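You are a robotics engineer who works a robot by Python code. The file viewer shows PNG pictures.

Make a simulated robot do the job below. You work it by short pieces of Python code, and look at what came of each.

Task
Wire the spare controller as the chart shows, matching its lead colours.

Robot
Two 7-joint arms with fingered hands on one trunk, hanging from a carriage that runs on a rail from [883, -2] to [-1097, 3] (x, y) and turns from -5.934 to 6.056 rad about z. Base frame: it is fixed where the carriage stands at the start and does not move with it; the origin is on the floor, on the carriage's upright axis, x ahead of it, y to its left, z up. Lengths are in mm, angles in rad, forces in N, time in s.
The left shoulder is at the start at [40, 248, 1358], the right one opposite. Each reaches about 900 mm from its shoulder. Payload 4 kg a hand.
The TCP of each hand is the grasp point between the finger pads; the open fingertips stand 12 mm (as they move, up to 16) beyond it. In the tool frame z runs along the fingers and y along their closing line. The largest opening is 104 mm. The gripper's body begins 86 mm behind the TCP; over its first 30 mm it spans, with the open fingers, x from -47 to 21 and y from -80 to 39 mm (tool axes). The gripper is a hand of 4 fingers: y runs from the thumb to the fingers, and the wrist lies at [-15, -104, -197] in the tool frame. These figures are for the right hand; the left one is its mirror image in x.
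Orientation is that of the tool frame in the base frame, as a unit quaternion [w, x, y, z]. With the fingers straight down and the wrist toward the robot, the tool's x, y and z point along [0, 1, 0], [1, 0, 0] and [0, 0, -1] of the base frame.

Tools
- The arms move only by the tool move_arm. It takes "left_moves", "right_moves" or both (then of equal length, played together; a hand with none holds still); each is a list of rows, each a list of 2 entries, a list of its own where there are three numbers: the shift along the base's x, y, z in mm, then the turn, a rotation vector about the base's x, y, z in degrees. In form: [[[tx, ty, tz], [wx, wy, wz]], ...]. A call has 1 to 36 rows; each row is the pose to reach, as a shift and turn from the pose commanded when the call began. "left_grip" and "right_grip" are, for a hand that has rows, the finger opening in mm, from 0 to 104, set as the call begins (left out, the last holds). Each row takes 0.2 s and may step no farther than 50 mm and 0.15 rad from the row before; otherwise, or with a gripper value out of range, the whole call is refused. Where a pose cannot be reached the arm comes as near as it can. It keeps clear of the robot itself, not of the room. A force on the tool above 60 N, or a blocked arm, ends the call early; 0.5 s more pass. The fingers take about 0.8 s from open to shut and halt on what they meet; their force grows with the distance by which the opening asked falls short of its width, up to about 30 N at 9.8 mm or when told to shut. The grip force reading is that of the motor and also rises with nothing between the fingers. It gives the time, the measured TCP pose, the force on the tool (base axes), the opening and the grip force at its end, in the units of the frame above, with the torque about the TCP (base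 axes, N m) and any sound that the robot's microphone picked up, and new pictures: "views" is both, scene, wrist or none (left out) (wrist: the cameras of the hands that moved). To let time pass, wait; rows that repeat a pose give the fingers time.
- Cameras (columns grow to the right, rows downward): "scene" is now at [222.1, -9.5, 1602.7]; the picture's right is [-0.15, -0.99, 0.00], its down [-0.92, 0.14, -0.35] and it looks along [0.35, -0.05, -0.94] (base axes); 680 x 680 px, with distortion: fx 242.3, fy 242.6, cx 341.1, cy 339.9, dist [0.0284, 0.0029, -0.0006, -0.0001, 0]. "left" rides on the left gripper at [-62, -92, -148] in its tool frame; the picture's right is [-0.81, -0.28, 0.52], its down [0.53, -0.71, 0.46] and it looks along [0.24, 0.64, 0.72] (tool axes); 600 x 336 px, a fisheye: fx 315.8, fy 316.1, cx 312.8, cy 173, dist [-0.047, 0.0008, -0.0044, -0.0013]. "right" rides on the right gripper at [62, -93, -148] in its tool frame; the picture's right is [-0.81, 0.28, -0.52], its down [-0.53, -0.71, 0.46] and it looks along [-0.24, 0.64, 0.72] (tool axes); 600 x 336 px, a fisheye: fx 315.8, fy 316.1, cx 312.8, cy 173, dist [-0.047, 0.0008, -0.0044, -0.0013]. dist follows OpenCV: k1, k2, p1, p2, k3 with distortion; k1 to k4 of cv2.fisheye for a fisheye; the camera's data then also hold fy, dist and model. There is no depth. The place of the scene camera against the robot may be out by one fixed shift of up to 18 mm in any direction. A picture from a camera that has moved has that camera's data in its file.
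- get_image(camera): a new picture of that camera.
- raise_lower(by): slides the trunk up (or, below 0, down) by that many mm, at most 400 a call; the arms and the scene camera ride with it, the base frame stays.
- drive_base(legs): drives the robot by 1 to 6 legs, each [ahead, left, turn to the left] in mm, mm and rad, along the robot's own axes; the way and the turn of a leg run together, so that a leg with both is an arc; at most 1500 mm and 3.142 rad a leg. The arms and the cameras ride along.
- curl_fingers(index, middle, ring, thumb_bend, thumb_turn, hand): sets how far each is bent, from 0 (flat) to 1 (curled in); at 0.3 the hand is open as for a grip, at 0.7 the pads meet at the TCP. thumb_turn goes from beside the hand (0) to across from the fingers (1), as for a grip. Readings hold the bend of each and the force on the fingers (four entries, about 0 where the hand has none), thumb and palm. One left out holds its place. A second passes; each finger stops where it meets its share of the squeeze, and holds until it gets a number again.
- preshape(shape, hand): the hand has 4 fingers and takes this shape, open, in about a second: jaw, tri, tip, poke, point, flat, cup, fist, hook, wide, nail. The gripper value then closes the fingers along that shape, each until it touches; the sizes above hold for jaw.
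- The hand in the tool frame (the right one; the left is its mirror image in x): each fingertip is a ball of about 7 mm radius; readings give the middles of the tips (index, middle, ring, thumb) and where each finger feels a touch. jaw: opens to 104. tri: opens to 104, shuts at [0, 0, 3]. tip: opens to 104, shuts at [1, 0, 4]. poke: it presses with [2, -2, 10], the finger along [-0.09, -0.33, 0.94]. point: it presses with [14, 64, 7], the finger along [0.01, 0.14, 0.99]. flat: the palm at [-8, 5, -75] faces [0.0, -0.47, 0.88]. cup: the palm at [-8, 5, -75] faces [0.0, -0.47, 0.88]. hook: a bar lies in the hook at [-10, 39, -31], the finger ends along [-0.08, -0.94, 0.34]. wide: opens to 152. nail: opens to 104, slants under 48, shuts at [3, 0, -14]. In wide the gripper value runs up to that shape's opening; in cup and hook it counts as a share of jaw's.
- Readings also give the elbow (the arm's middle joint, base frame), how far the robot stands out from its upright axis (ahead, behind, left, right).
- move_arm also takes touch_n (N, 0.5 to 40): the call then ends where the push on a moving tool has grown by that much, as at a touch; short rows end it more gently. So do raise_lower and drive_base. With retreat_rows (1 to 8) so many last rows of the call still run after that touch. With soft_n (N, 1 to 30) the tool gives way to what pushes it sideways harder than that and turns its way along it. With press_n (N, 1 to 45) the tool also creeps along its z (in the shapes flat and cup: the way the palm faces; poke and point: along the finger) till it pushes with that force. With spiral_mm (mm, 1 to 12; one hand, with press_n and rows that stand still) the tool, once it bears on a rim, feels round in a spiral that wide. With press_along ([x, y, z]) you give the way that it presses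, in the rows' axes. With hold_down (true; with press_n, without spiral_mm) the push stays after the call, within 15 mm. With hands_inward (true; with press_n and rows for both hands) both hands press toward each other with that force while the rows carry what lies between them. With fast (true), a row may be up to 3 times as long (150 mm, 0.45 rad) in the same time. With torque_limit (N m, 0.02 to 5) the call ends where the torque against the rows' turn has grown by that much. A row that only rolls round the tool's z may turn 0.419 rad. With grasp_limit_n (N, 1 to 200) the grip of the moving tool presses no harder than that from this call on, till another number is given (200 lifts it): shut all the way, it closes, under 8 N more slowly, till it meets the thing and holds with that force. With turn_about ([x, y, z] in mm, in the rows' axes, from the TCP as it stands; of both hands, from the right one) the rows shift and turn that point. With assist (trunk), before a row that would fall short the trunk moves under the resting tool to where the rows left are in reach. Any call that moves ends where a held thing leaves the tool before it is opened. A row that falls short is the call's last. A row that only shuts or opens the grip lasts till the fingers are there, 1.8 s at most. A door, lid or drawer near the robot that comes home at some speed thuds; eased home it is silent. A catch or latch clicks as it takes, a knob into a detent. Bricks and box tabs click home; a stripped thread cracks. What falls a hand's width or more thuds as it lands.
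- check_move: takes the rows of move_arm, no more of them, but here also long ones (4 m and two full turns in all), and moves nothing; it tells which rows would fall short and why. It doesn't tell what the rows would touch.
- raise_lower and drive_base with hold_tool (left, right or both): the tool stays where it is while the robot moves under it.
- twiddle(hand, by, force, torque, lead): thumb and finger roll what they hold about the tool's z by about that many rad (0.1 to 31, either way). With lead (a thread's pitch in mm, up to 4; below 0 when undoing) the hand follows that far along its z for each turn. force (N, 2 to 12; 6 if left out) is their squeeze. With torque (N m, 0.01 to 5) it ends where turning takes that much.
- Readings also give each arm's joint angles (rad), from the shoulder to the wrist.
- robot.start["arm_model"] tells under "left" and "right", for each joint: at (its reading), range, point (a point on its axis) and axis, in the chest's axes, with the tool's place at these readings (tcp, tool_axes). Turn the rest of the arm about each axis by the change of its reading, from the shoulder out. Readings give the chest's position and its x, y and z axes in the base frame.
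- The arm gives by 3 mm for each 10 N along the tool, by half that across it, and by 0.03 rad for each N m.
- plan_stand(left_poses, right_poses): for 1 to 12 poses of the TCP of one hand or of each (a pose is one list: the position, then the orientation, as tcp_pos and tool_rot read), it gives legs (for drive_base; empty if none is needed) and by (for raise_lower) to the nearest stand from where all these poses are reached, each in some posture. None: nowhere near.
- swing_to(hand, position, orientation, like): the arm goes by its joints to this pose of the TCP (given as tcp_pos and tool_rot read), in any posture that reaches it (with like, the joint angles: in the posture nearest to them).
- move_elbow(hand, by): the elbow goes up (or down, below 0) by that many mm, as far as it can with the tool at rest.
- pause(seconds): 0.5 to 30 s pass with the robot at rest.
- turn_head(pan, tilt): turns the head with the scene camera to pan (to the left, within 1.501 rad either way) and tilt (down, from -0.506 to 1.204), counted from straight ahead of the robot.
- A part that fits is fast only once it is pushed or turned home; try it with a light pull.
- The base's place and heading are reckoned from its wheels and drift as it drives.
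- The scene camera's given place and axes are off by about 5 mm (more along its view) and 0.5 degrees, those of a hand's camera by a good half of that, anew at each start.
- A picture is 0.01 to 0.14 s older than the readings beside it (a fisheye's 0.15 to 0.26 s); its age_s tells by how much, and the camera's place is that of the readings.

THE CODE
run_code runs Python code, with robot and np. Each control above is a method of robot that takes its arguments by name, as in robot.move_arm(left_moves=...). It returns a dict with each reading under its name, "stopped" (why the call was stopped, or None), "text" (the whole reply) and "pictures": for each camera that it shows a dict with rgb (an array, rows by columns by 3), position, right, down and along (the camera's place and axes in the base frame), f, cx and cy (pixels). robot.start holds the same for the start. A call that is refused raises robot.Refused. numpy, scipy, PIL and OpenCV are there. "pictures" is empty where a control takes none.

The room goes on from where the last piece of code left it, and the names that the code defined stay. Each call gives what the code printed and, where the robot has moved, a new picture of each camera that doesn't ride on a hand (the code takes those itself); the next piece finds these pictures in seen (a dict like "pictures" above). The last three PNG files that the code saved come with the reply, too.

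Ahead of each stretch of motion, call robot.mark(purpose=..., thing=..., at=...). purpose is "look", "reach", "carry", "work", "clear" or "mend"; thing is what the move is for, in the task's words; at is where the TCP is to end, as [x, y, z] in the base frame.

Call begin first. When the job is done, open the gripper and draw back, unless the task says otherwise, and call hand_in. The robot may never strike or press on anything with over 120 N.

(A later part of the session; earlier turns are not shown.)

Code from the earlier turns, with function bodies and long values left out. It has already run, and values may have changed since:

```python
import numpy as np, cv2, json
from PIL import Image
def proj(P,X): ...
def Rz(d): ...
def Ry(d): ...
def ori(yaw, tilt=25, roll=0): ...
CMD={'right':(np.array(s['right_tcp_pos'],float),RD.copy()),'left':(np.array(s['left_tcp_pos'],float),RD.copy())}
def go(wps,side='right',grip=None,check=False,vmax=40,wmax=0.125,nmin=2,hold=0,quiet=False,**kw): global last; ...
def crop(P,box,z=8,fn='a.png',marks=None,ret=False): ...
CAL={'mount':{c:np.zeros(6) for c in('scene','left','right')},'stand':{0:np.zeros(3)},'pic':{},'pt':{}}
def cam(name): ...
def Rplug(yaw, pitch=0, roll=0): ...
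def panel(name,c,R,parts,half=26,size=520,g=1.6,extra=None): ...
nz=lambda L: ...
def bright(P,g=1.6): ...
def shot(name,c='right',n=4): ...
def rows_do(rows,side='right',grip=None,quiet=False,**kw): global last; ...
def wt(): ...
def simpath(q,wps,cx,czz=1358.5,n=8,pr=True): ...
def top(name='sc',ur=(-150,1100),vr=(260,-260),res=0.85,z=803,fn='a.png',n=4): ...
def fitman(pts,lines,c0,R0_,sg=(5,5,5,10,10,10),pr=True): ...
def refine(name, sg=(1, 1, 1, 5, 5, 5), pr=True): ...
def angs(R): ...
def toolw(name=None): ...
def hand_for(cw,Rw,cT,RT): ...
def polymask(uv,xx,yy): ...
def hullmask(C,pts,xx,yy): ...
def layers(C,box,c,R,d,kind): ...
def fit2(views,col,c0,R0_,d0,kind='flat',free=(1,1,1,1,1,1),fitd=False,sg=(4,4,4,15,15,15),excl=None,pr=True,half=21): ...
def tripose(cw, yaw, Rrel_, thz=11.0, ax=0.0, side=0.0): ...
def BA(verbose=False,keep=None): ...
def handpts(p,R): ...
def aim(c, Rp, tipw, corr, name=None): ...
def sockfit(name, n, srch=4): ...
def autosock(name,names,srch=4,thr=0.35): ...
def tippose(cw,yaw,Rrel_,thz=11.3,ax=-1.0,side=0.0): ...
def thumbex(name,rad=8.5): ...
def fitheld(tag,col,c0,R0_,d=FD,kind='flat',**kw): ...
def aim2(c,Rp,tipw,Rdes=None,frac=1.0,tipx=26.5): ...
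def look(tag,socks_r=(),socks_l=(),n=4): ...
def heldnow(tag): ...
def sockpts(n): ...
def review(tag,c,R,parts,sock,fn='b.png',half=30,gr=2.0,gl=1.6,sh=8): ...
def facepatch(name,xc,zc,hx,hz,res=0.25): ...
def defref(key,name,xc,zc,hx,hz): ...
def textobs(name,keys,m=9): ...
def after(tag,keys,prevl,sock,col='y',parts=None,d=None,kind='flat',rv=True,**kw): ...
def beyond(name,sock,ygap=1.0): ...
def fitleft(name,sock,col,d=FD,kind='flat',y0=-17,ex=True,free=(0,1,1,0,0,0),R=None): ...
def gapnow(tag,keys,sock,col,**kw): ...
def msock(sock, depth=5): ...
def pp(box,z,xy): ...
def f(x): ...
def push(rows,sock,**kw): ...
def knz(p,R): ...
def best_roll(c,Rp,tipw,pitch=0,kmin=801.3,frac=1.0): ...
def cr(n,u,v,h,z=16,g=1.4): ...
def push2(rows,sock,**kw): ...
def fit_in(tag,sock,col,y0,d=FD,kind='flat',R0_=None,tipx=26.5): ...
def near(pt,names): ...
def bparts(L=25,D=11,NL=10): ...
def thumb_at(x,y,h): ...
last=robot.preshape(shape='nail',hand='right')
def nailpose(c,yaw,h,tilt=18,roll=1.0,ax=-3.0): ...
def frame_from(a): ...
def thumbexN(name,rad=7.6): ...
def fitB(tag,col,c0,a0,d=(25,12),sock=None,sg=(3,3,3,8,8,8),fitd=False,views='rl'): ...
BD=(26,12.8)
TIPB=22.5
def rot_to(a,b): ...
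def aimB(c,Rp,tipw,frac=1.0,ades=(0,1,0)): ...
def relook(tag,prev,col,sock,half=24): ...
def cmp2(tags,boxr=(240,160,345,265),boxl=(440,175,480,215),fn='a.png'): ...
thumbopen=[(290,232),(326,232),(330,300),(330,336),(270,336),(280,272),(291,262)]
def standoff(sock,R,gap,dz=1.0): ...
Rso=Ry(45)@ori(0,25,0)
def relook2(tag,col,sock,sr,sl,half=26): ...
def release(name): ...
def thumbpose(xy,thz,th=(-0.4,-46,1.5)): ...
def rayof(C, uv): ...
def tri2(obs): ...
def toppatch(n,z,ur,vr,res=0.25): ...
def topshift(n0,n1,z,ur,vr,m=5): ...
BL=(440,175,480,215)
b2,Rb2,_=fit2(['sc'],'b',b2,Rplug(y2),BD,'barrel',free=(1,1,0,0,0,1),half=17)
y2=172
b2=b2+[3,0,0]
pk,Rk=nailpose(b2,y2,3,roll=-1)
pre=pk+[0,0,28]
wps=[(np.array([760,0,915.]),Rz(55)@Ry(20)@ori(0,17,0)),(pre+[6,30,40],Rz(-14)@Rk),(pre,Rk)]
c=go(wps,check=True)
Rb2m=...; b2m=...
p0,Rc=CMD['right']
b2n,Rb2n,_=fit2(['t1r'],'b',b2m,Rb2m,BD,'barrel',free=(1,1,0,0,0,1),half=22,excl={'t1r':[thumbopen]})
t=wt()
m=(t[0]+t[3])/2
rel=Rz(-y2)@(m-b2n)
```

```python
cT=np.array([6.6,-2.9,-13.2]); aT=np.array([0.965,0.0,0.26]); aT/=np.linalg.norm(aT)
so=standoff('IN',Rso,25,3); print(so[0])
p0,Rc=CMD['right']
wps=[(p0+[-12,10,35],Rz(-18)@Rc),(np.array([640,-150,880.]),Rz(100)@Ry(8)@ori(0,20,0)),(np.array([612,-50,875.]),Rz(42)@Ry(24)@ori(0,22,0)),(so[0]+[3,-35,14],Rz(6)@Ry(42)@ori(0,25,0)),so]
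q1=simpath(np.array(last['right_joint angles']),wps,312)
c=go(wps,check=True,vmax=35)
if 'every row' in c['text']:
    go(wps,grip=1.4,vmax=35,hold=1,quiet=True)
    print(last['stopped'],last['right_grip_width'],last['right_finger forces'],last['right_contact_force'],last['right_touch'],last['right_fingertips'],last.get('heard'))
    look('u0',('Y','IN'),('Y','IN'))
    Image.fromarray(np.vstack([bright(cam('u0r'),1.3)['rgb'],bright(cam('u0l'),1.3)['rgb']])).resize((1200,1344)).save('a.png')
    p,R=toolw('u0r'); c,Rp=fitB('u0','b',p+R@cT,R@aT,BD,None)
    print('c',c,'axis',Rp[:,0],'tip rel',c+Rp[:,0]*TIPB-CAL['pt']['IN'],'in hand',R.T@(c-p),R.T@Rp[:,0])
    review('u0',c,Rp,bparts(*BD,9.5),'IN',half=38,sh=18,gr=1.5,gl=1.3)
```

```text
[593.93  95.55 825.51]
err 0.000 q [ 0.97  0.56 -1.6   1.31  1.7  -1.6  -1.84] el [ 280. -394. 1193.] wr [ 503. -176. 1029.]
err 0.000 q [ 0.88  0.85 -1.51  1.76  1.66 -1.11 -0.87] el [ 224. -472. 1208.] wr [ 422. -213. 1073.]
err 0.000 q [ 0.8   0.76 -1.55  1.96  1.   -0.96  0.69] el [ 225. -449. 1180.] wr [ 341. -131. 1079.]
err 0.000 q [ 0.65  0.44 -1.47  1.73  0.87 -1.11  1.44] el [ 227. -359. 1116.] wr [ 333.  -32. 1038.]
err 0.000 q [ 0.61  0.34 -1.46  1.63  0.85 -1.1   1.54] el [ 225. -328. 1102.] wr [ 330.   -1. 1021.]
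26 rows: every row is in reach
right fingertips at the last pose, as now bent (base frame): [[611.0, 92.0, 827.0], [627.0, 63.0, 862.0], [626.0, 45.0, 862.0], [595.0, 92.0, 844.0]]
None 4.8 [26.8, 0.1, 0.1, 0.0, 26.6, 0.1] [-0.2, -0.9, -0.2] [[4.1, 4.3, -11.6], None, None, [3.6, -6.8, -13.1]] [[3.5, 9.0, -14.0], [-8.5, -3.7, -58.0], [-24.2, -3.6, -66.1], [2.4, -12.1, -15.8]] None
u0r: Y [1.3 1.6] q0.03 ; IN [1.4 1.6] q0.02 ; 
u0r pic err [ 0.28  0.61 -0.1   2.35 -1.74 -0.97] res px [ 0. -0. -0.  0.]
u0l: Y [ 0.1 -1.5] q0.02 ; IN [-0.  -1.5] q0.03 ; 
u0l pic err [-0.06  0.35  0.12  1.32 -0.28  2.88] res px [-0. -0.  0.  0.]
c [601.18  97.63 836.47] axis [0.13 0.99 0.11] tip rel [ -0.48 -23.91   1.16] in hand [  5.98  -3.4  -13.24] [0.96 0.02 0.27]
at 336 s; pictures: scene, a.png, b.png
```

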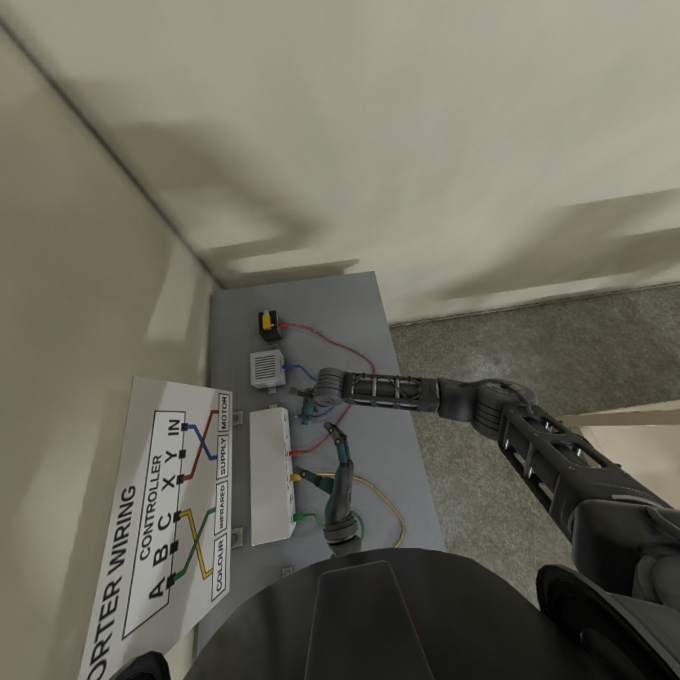

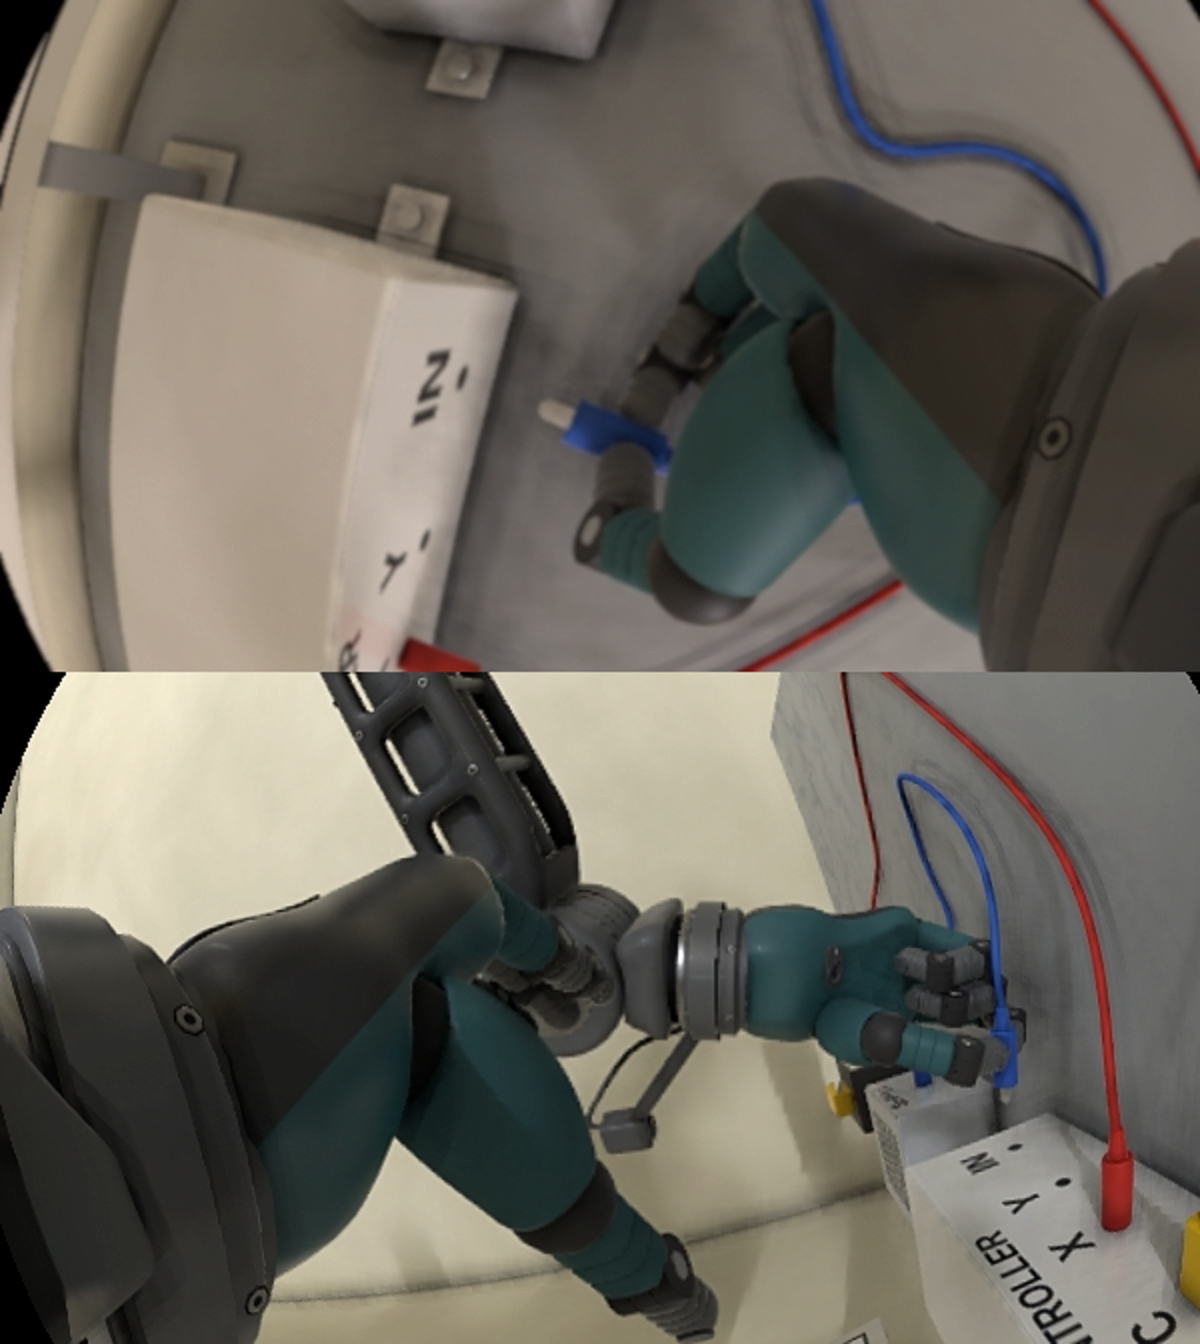

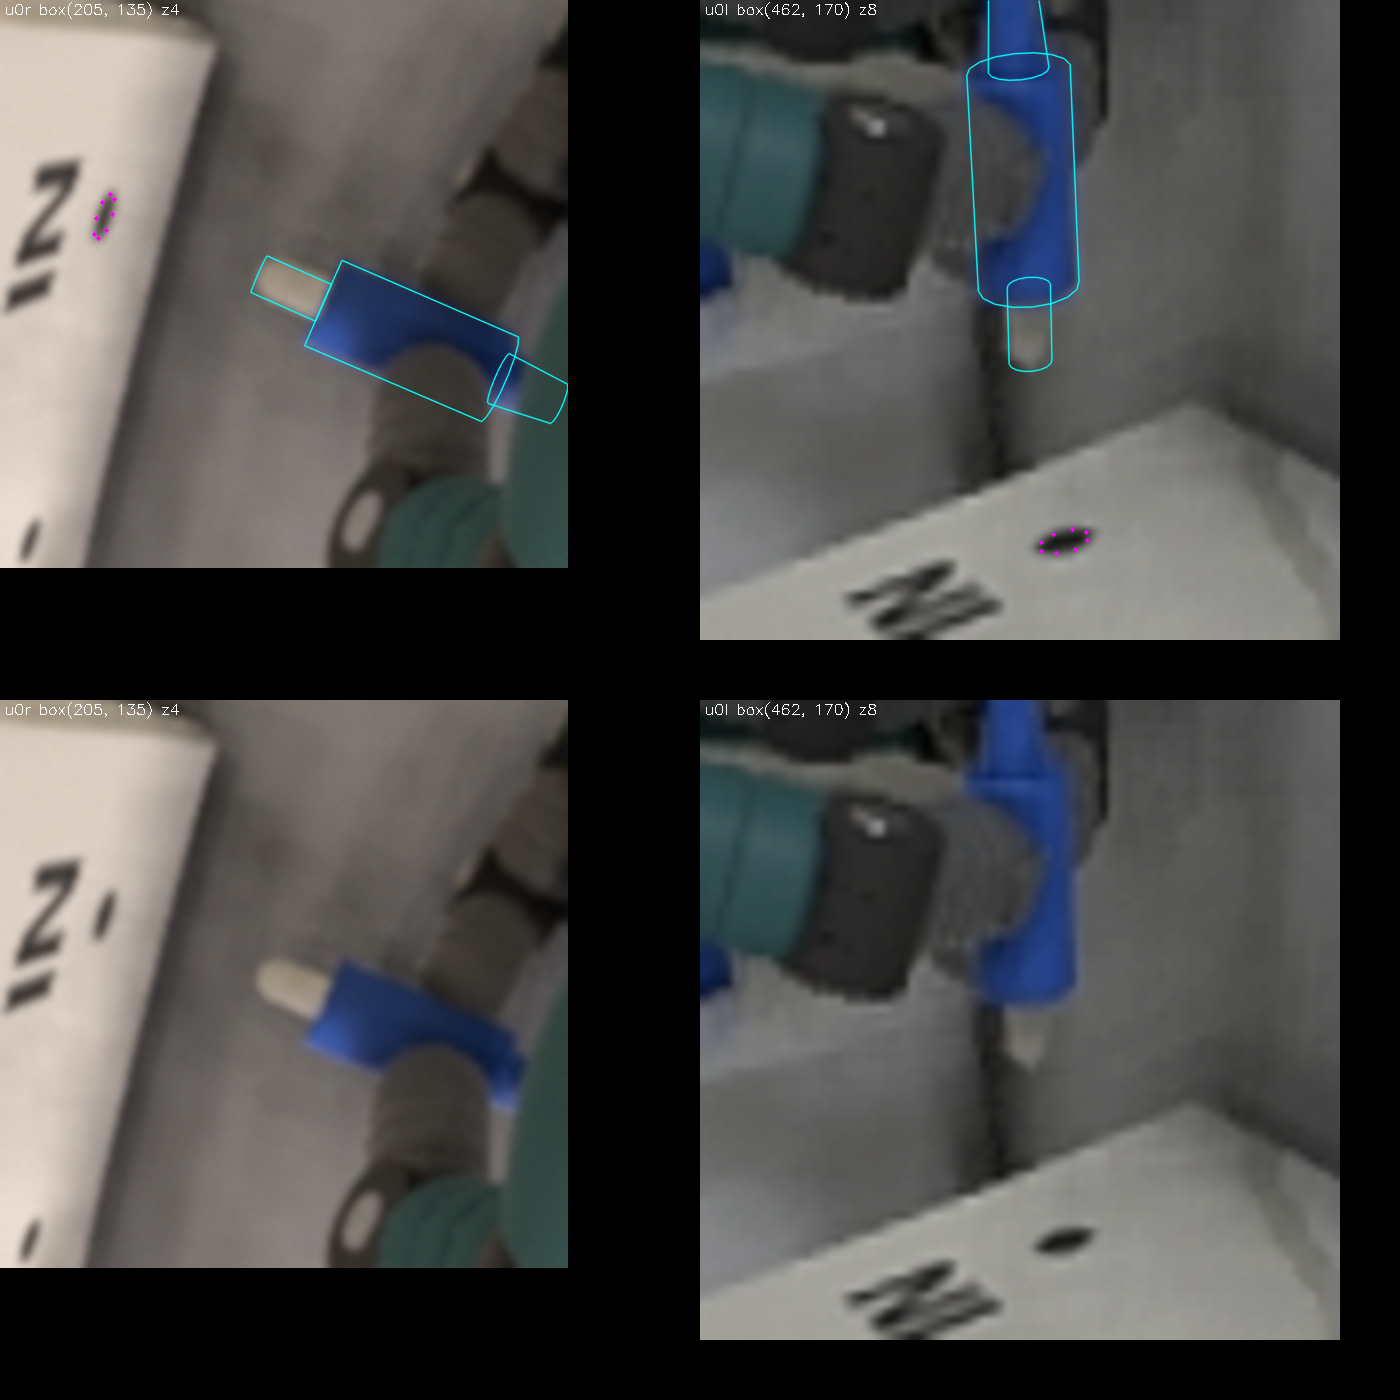

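```python
cT=R.T@(c-p); aT=R.T@Rp[:,0]
w=aimB(c,Rp,CAL['pt']['IN']+[0.5,-3.3,0],frac=0.95)
print(w[0],CMD['right'][0])
go([w],vmax=7,wmax=0.05,hold=1,quiet=True)
print(last['stopped'],last['right_contact_force'],last['right_finger forces'],last['right_tcp_pos'])
c,Rp=relook2('u1','b','IN',('Y','IN'),('Y','IN'))
```

```text
[598.16 113.76 827.09] [593.93  95.55 825.51]
None [-0.3, 0.4, 0.0] [26.8, 0.1, 0.0, 0.0, 26.6, 0.0] [597.9, 113.6, 826.3]
u1r: Y [-2.   1.6] q0.10 ; IN [-2.2  2.1] q0.10 ; 
u1r pic err [ 1.03 -0.37  0.11 -1.5  -3.16  1.38] res px [ 0.   0.1  0.  -0.1]
u1l: Y [ 0.3 -0.6] q0.02 ; IN [ 0.3 -0.6] q0.03 ; 
u1l pic err [ 0.02  0.09  0.07  0.46 -0.97  1.24] res px [ 0. -0. -0.  0.]
c [604.43 116.69 837.36] axis [0.02 1.   0.02] tip rel [ 0.38 -4.55  0.17] in hand [  5.67  -3.06 -12.71] [0.97 0.02 0.24]
at 337 s; pictures: scene, b.png
```

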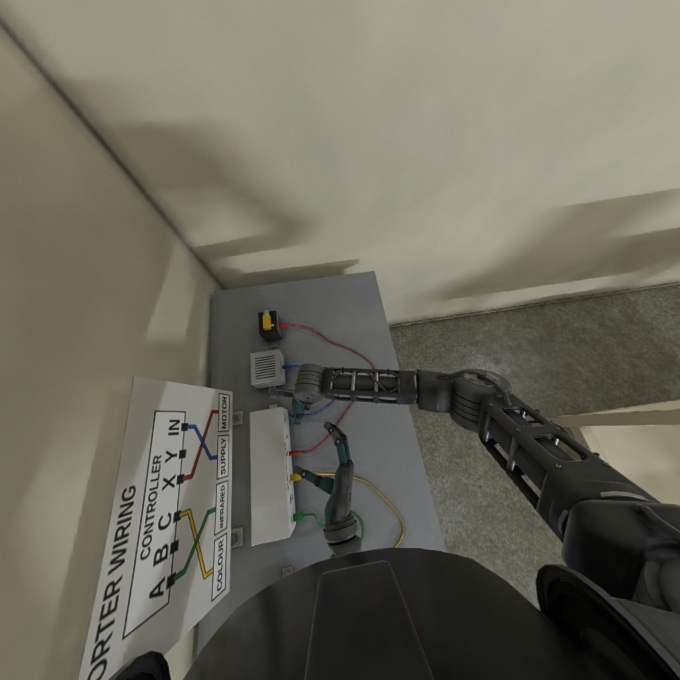

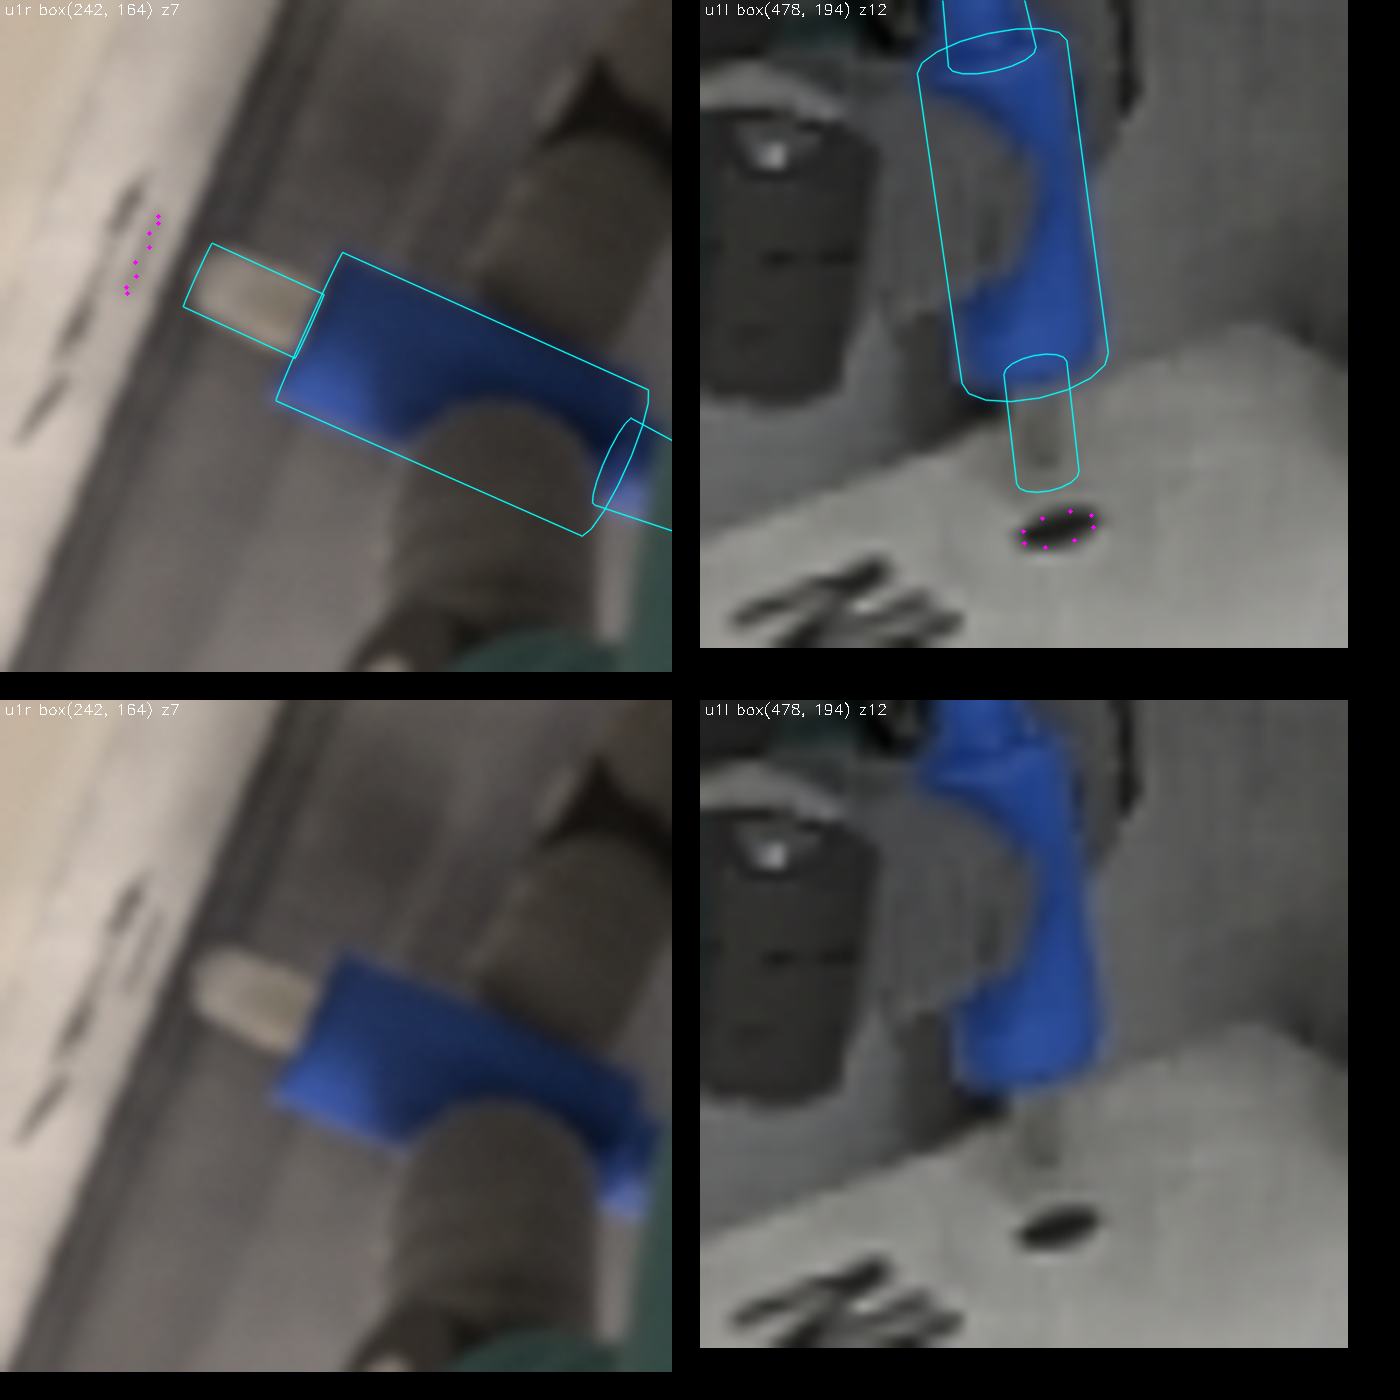

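```python
robot.mark(purpose='work',thing='blue plug into IN',at=[598.,128.,826.])
push([(-0.2,1.3,-0.4),(-0.3,2.7,-0.5),(-0.3,4.1,-0.5),(-0.3,5.5,-0.5),(-0.3,6.9,-0.4),(-0.4,8.3,-0.2),(-0.5,9.7,0.0),(-0.5,9.7,0.0),(-0.5,9.7,0.0)],'IN')
shot('u2r','right',3); shot('u2l','left',3); BL=(478,195,528,245); cmp2(['u0','u1','u2'],boxl=BL)
```

```text
stopped None | heard None | tcp [597.9, 119.6, 824.6] cmd [597.66 123.46 827.09] F [-0.2, -4.3, -1.3] [0.19, -4.34, -0.4] fing [27.4, 0.0, 0.0, 0.0, 27.0, 0.0] [3.5, 9.0, -14.0] [2.4, -12.1, -15.8]
F on plug [-0.19  4.34  0.4 ] M about nose [ 6.  5. 14.]
at 339 s; pictures: scene, a.png
```

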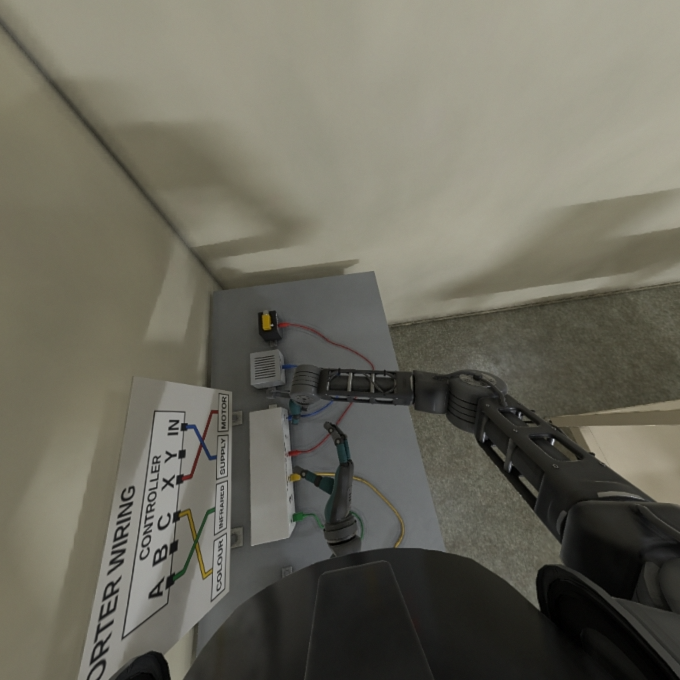

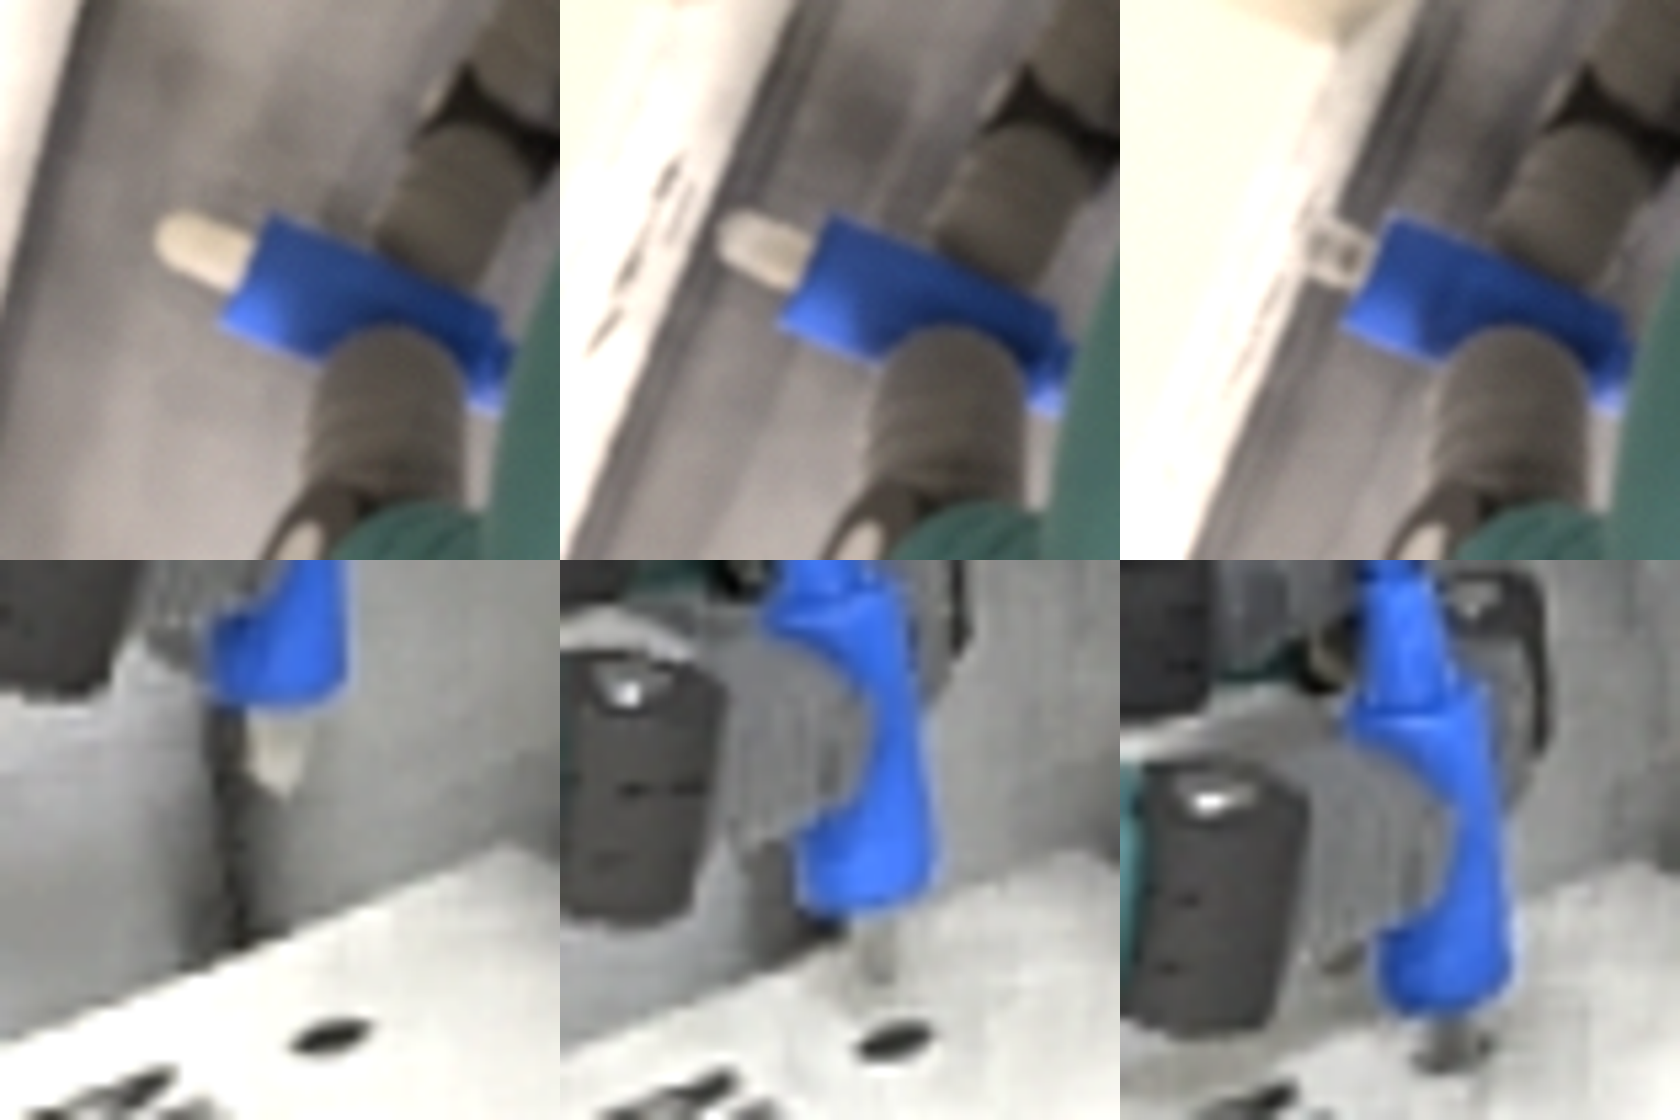

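```python
ys=[1.4,2.9,4.4,5.9,7.4,8.9,10.4,11.9,13.4,14.9,14.9,14.9,14.9]
push([(-0.03*y,y,0.165*y) for y in ys],'IN')
print(last['right_touch'])
shot('u3r','right',3); shot('u3l','left',3); cmp2(['u1','u2','u3'],boxl=BL)
```

```text
stopped None | heard snap | tcp [597.2, 128.6, 827.0] cmd [597.21 138.36 829.55] F [-0.1, -15.9, 0.3] [-0.36, -14.87, 0.7] fing [28.1, 0.0, 0.1, 0.0, 28.7, 0.0] [3.5, 9.0, -14.0] [0.4, -12.5, -16.5]
F on plug [ 0.36 14.87 -0.7 ] M about nose [33.  1. 40.]
[[3.3, 5.3, -12.0], None, None, [2.9, -6.6, -13.2]]
at 342 s; pictures: scene, a.png
```

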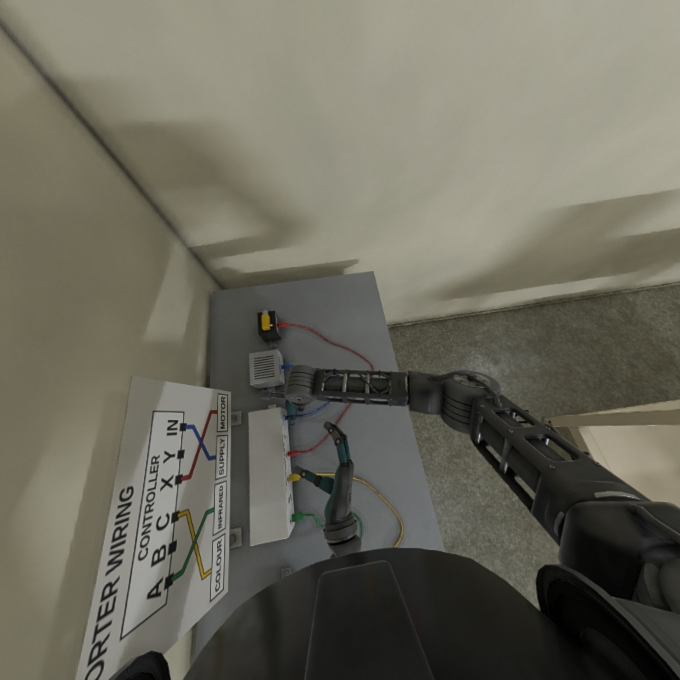

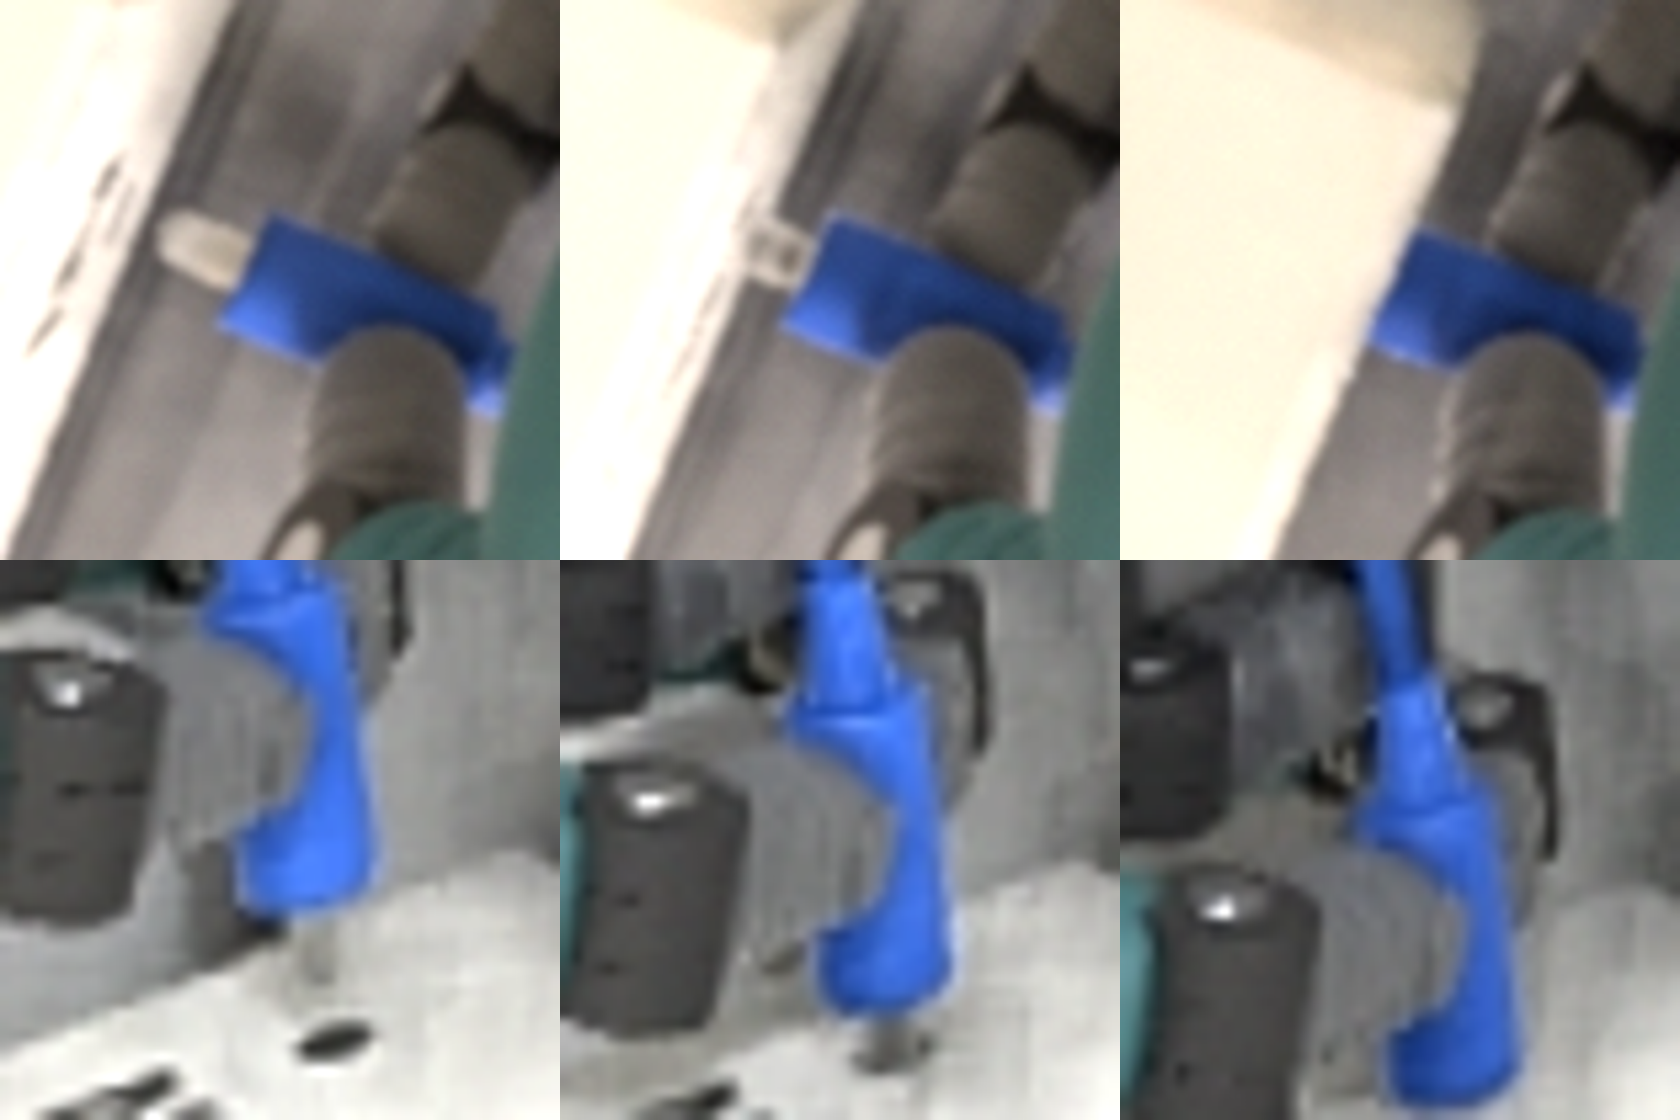

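```python
robot.mark(purpose='work',thing='light pull on the blue plug in IN',at=[597.5,126.,826.5])
push([(0,-3,-0.6),(0,-6.5,-1.3),(0,-10,-2.0),(0,-13,-2.6),(0,-15.3,-3.0),(0,-15.3,-3.0),(0,-15.3,-3.0)],'IN')
shot('u4r','right',3); shot('u4l','left',3); cmp2(['u2','u3','u4'],boxl=BL)
```

```text
stopped None | heard None | tcp [596.3, 127.2, 825.1] cmd [597.21 123.06 826.55] F [0.3, 4.4, -0.1] [0.46, 4.23, -0.42] fing [26.9, 0.0, 0.1, 0.0, 26.9, 0.1] [3.5, 9.0, -14.0] [4.3, -11.9, -15.9]
F on plug [-0.46 -4.23  0.42] M about nose [-12.  29. -23.]
at 344 s; pictures: scene, a.png
```

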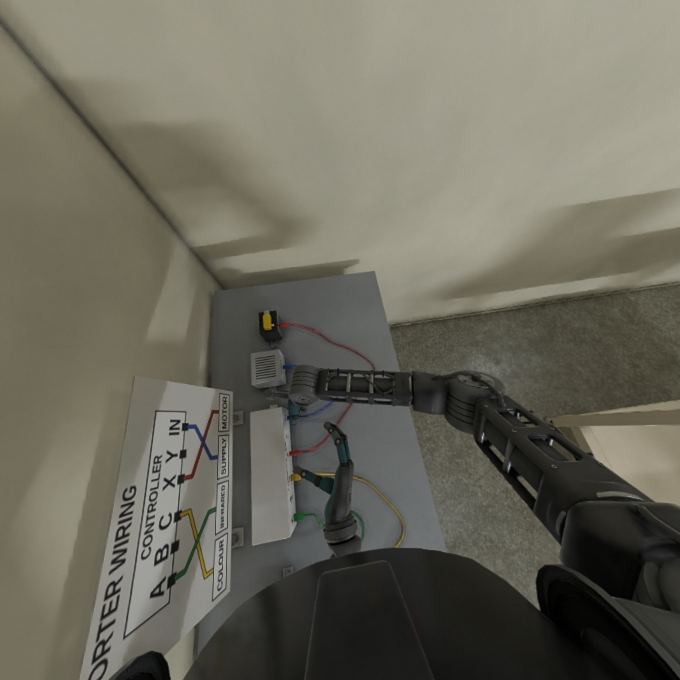

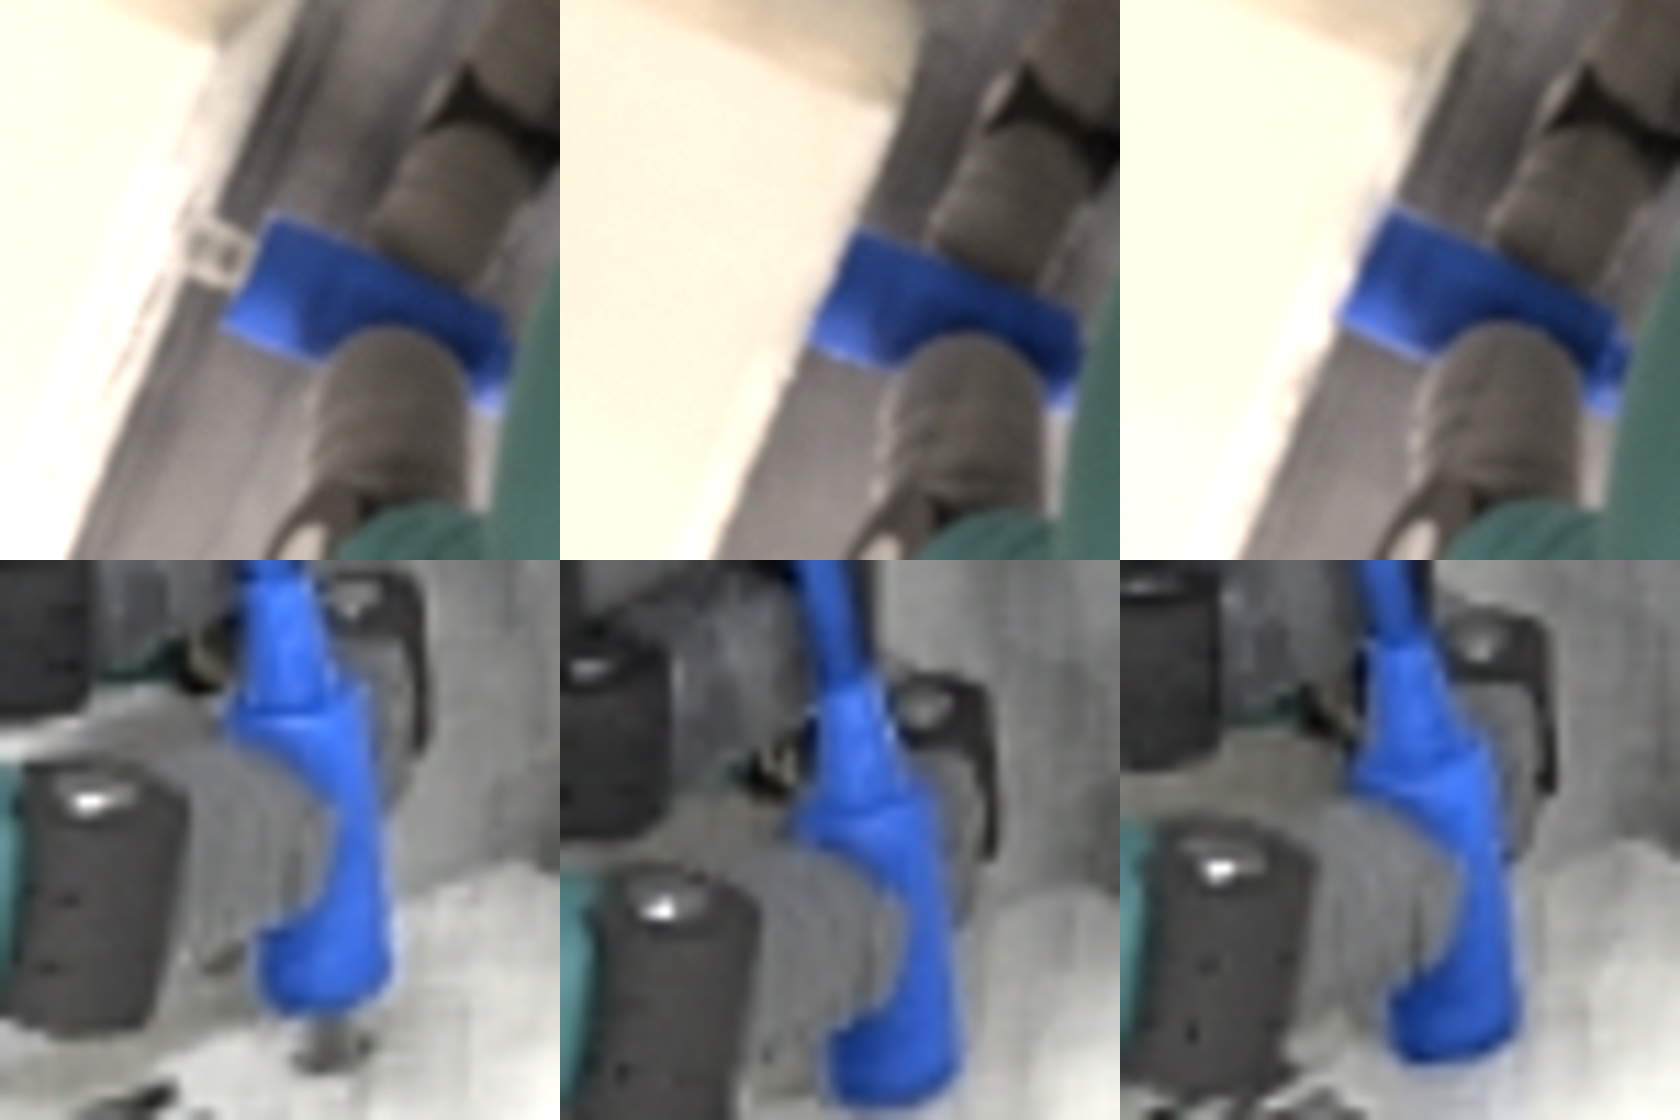

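```python
release('blue plug in IN')
shot('u5r','right',3); shot('u5l','left',3); cmp2(['u3','u4','u5'],boxr=(200,130,345,275),boxl=BL)
def camat(p,R):
    C=dict(cam('u5r')); p0,R0_=toolw('u5r'); Q=R@R0_.T
    C['position']=p+Q@(C['position']-p0)
    for k in('right','down','along'): C[k]=Q@np.array(C[k])
    return C
names=['COL','INF','A','C','X','IN','SUP','MOT']
for pp_,yaw,roll,tilt in(((640,-150,1040),0,45,45),((640,-150,1040),30,45,45),((640,-180,1040),30,30,50),((620,-180,1060),45,20,50),((620,-180,1060),20,50,55)):
    R=Rz(yaw)@Ry(roll)@ori(0,tilt,0); print(pp_,yaw,roll,tilt,np.round(proj(camat(np.array(pp_,float),R),[CAL['pt'][n] for n in names])).astype(int).tolist())
```

```text
None [0.0, 0.0, 0.0, 0.1, 0.0, 0.0] [0.6, 0.1, 0.6] None
(640, -150, 1040) 0 45 45 [[209, 430], [201, 396], [190, 335], [185, 293], [183, 261], [181, 204], [186, 106], [197, 22]]
(640, -150, 1040) 30 45 45 [[119, 321], [127, 288], [144, 231], [159, 191], [171, 161], [195, 109], [245, 21], [295, -51]]
(640, -180, 1040) 30 30 50 [[108, 350], [120, 317], [144, 261], [162, 223], [176, 196], [203, 148], [253, 70], [301, 7]]
(620, -180, 1060) 45 20 50 [[92, 291], [117, 264], [160, 218], [190, 189], [212, 168], [252, 132], [320, 75], [379, 30]]
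(620, -180, 1060) 20 50 55 [[191, 357], [190, 321], [191, 260], [193, 219], [196, 189], [203, 136], [220, 45], [241, -31]]
at 345 s; pictures: scene, a.png
```

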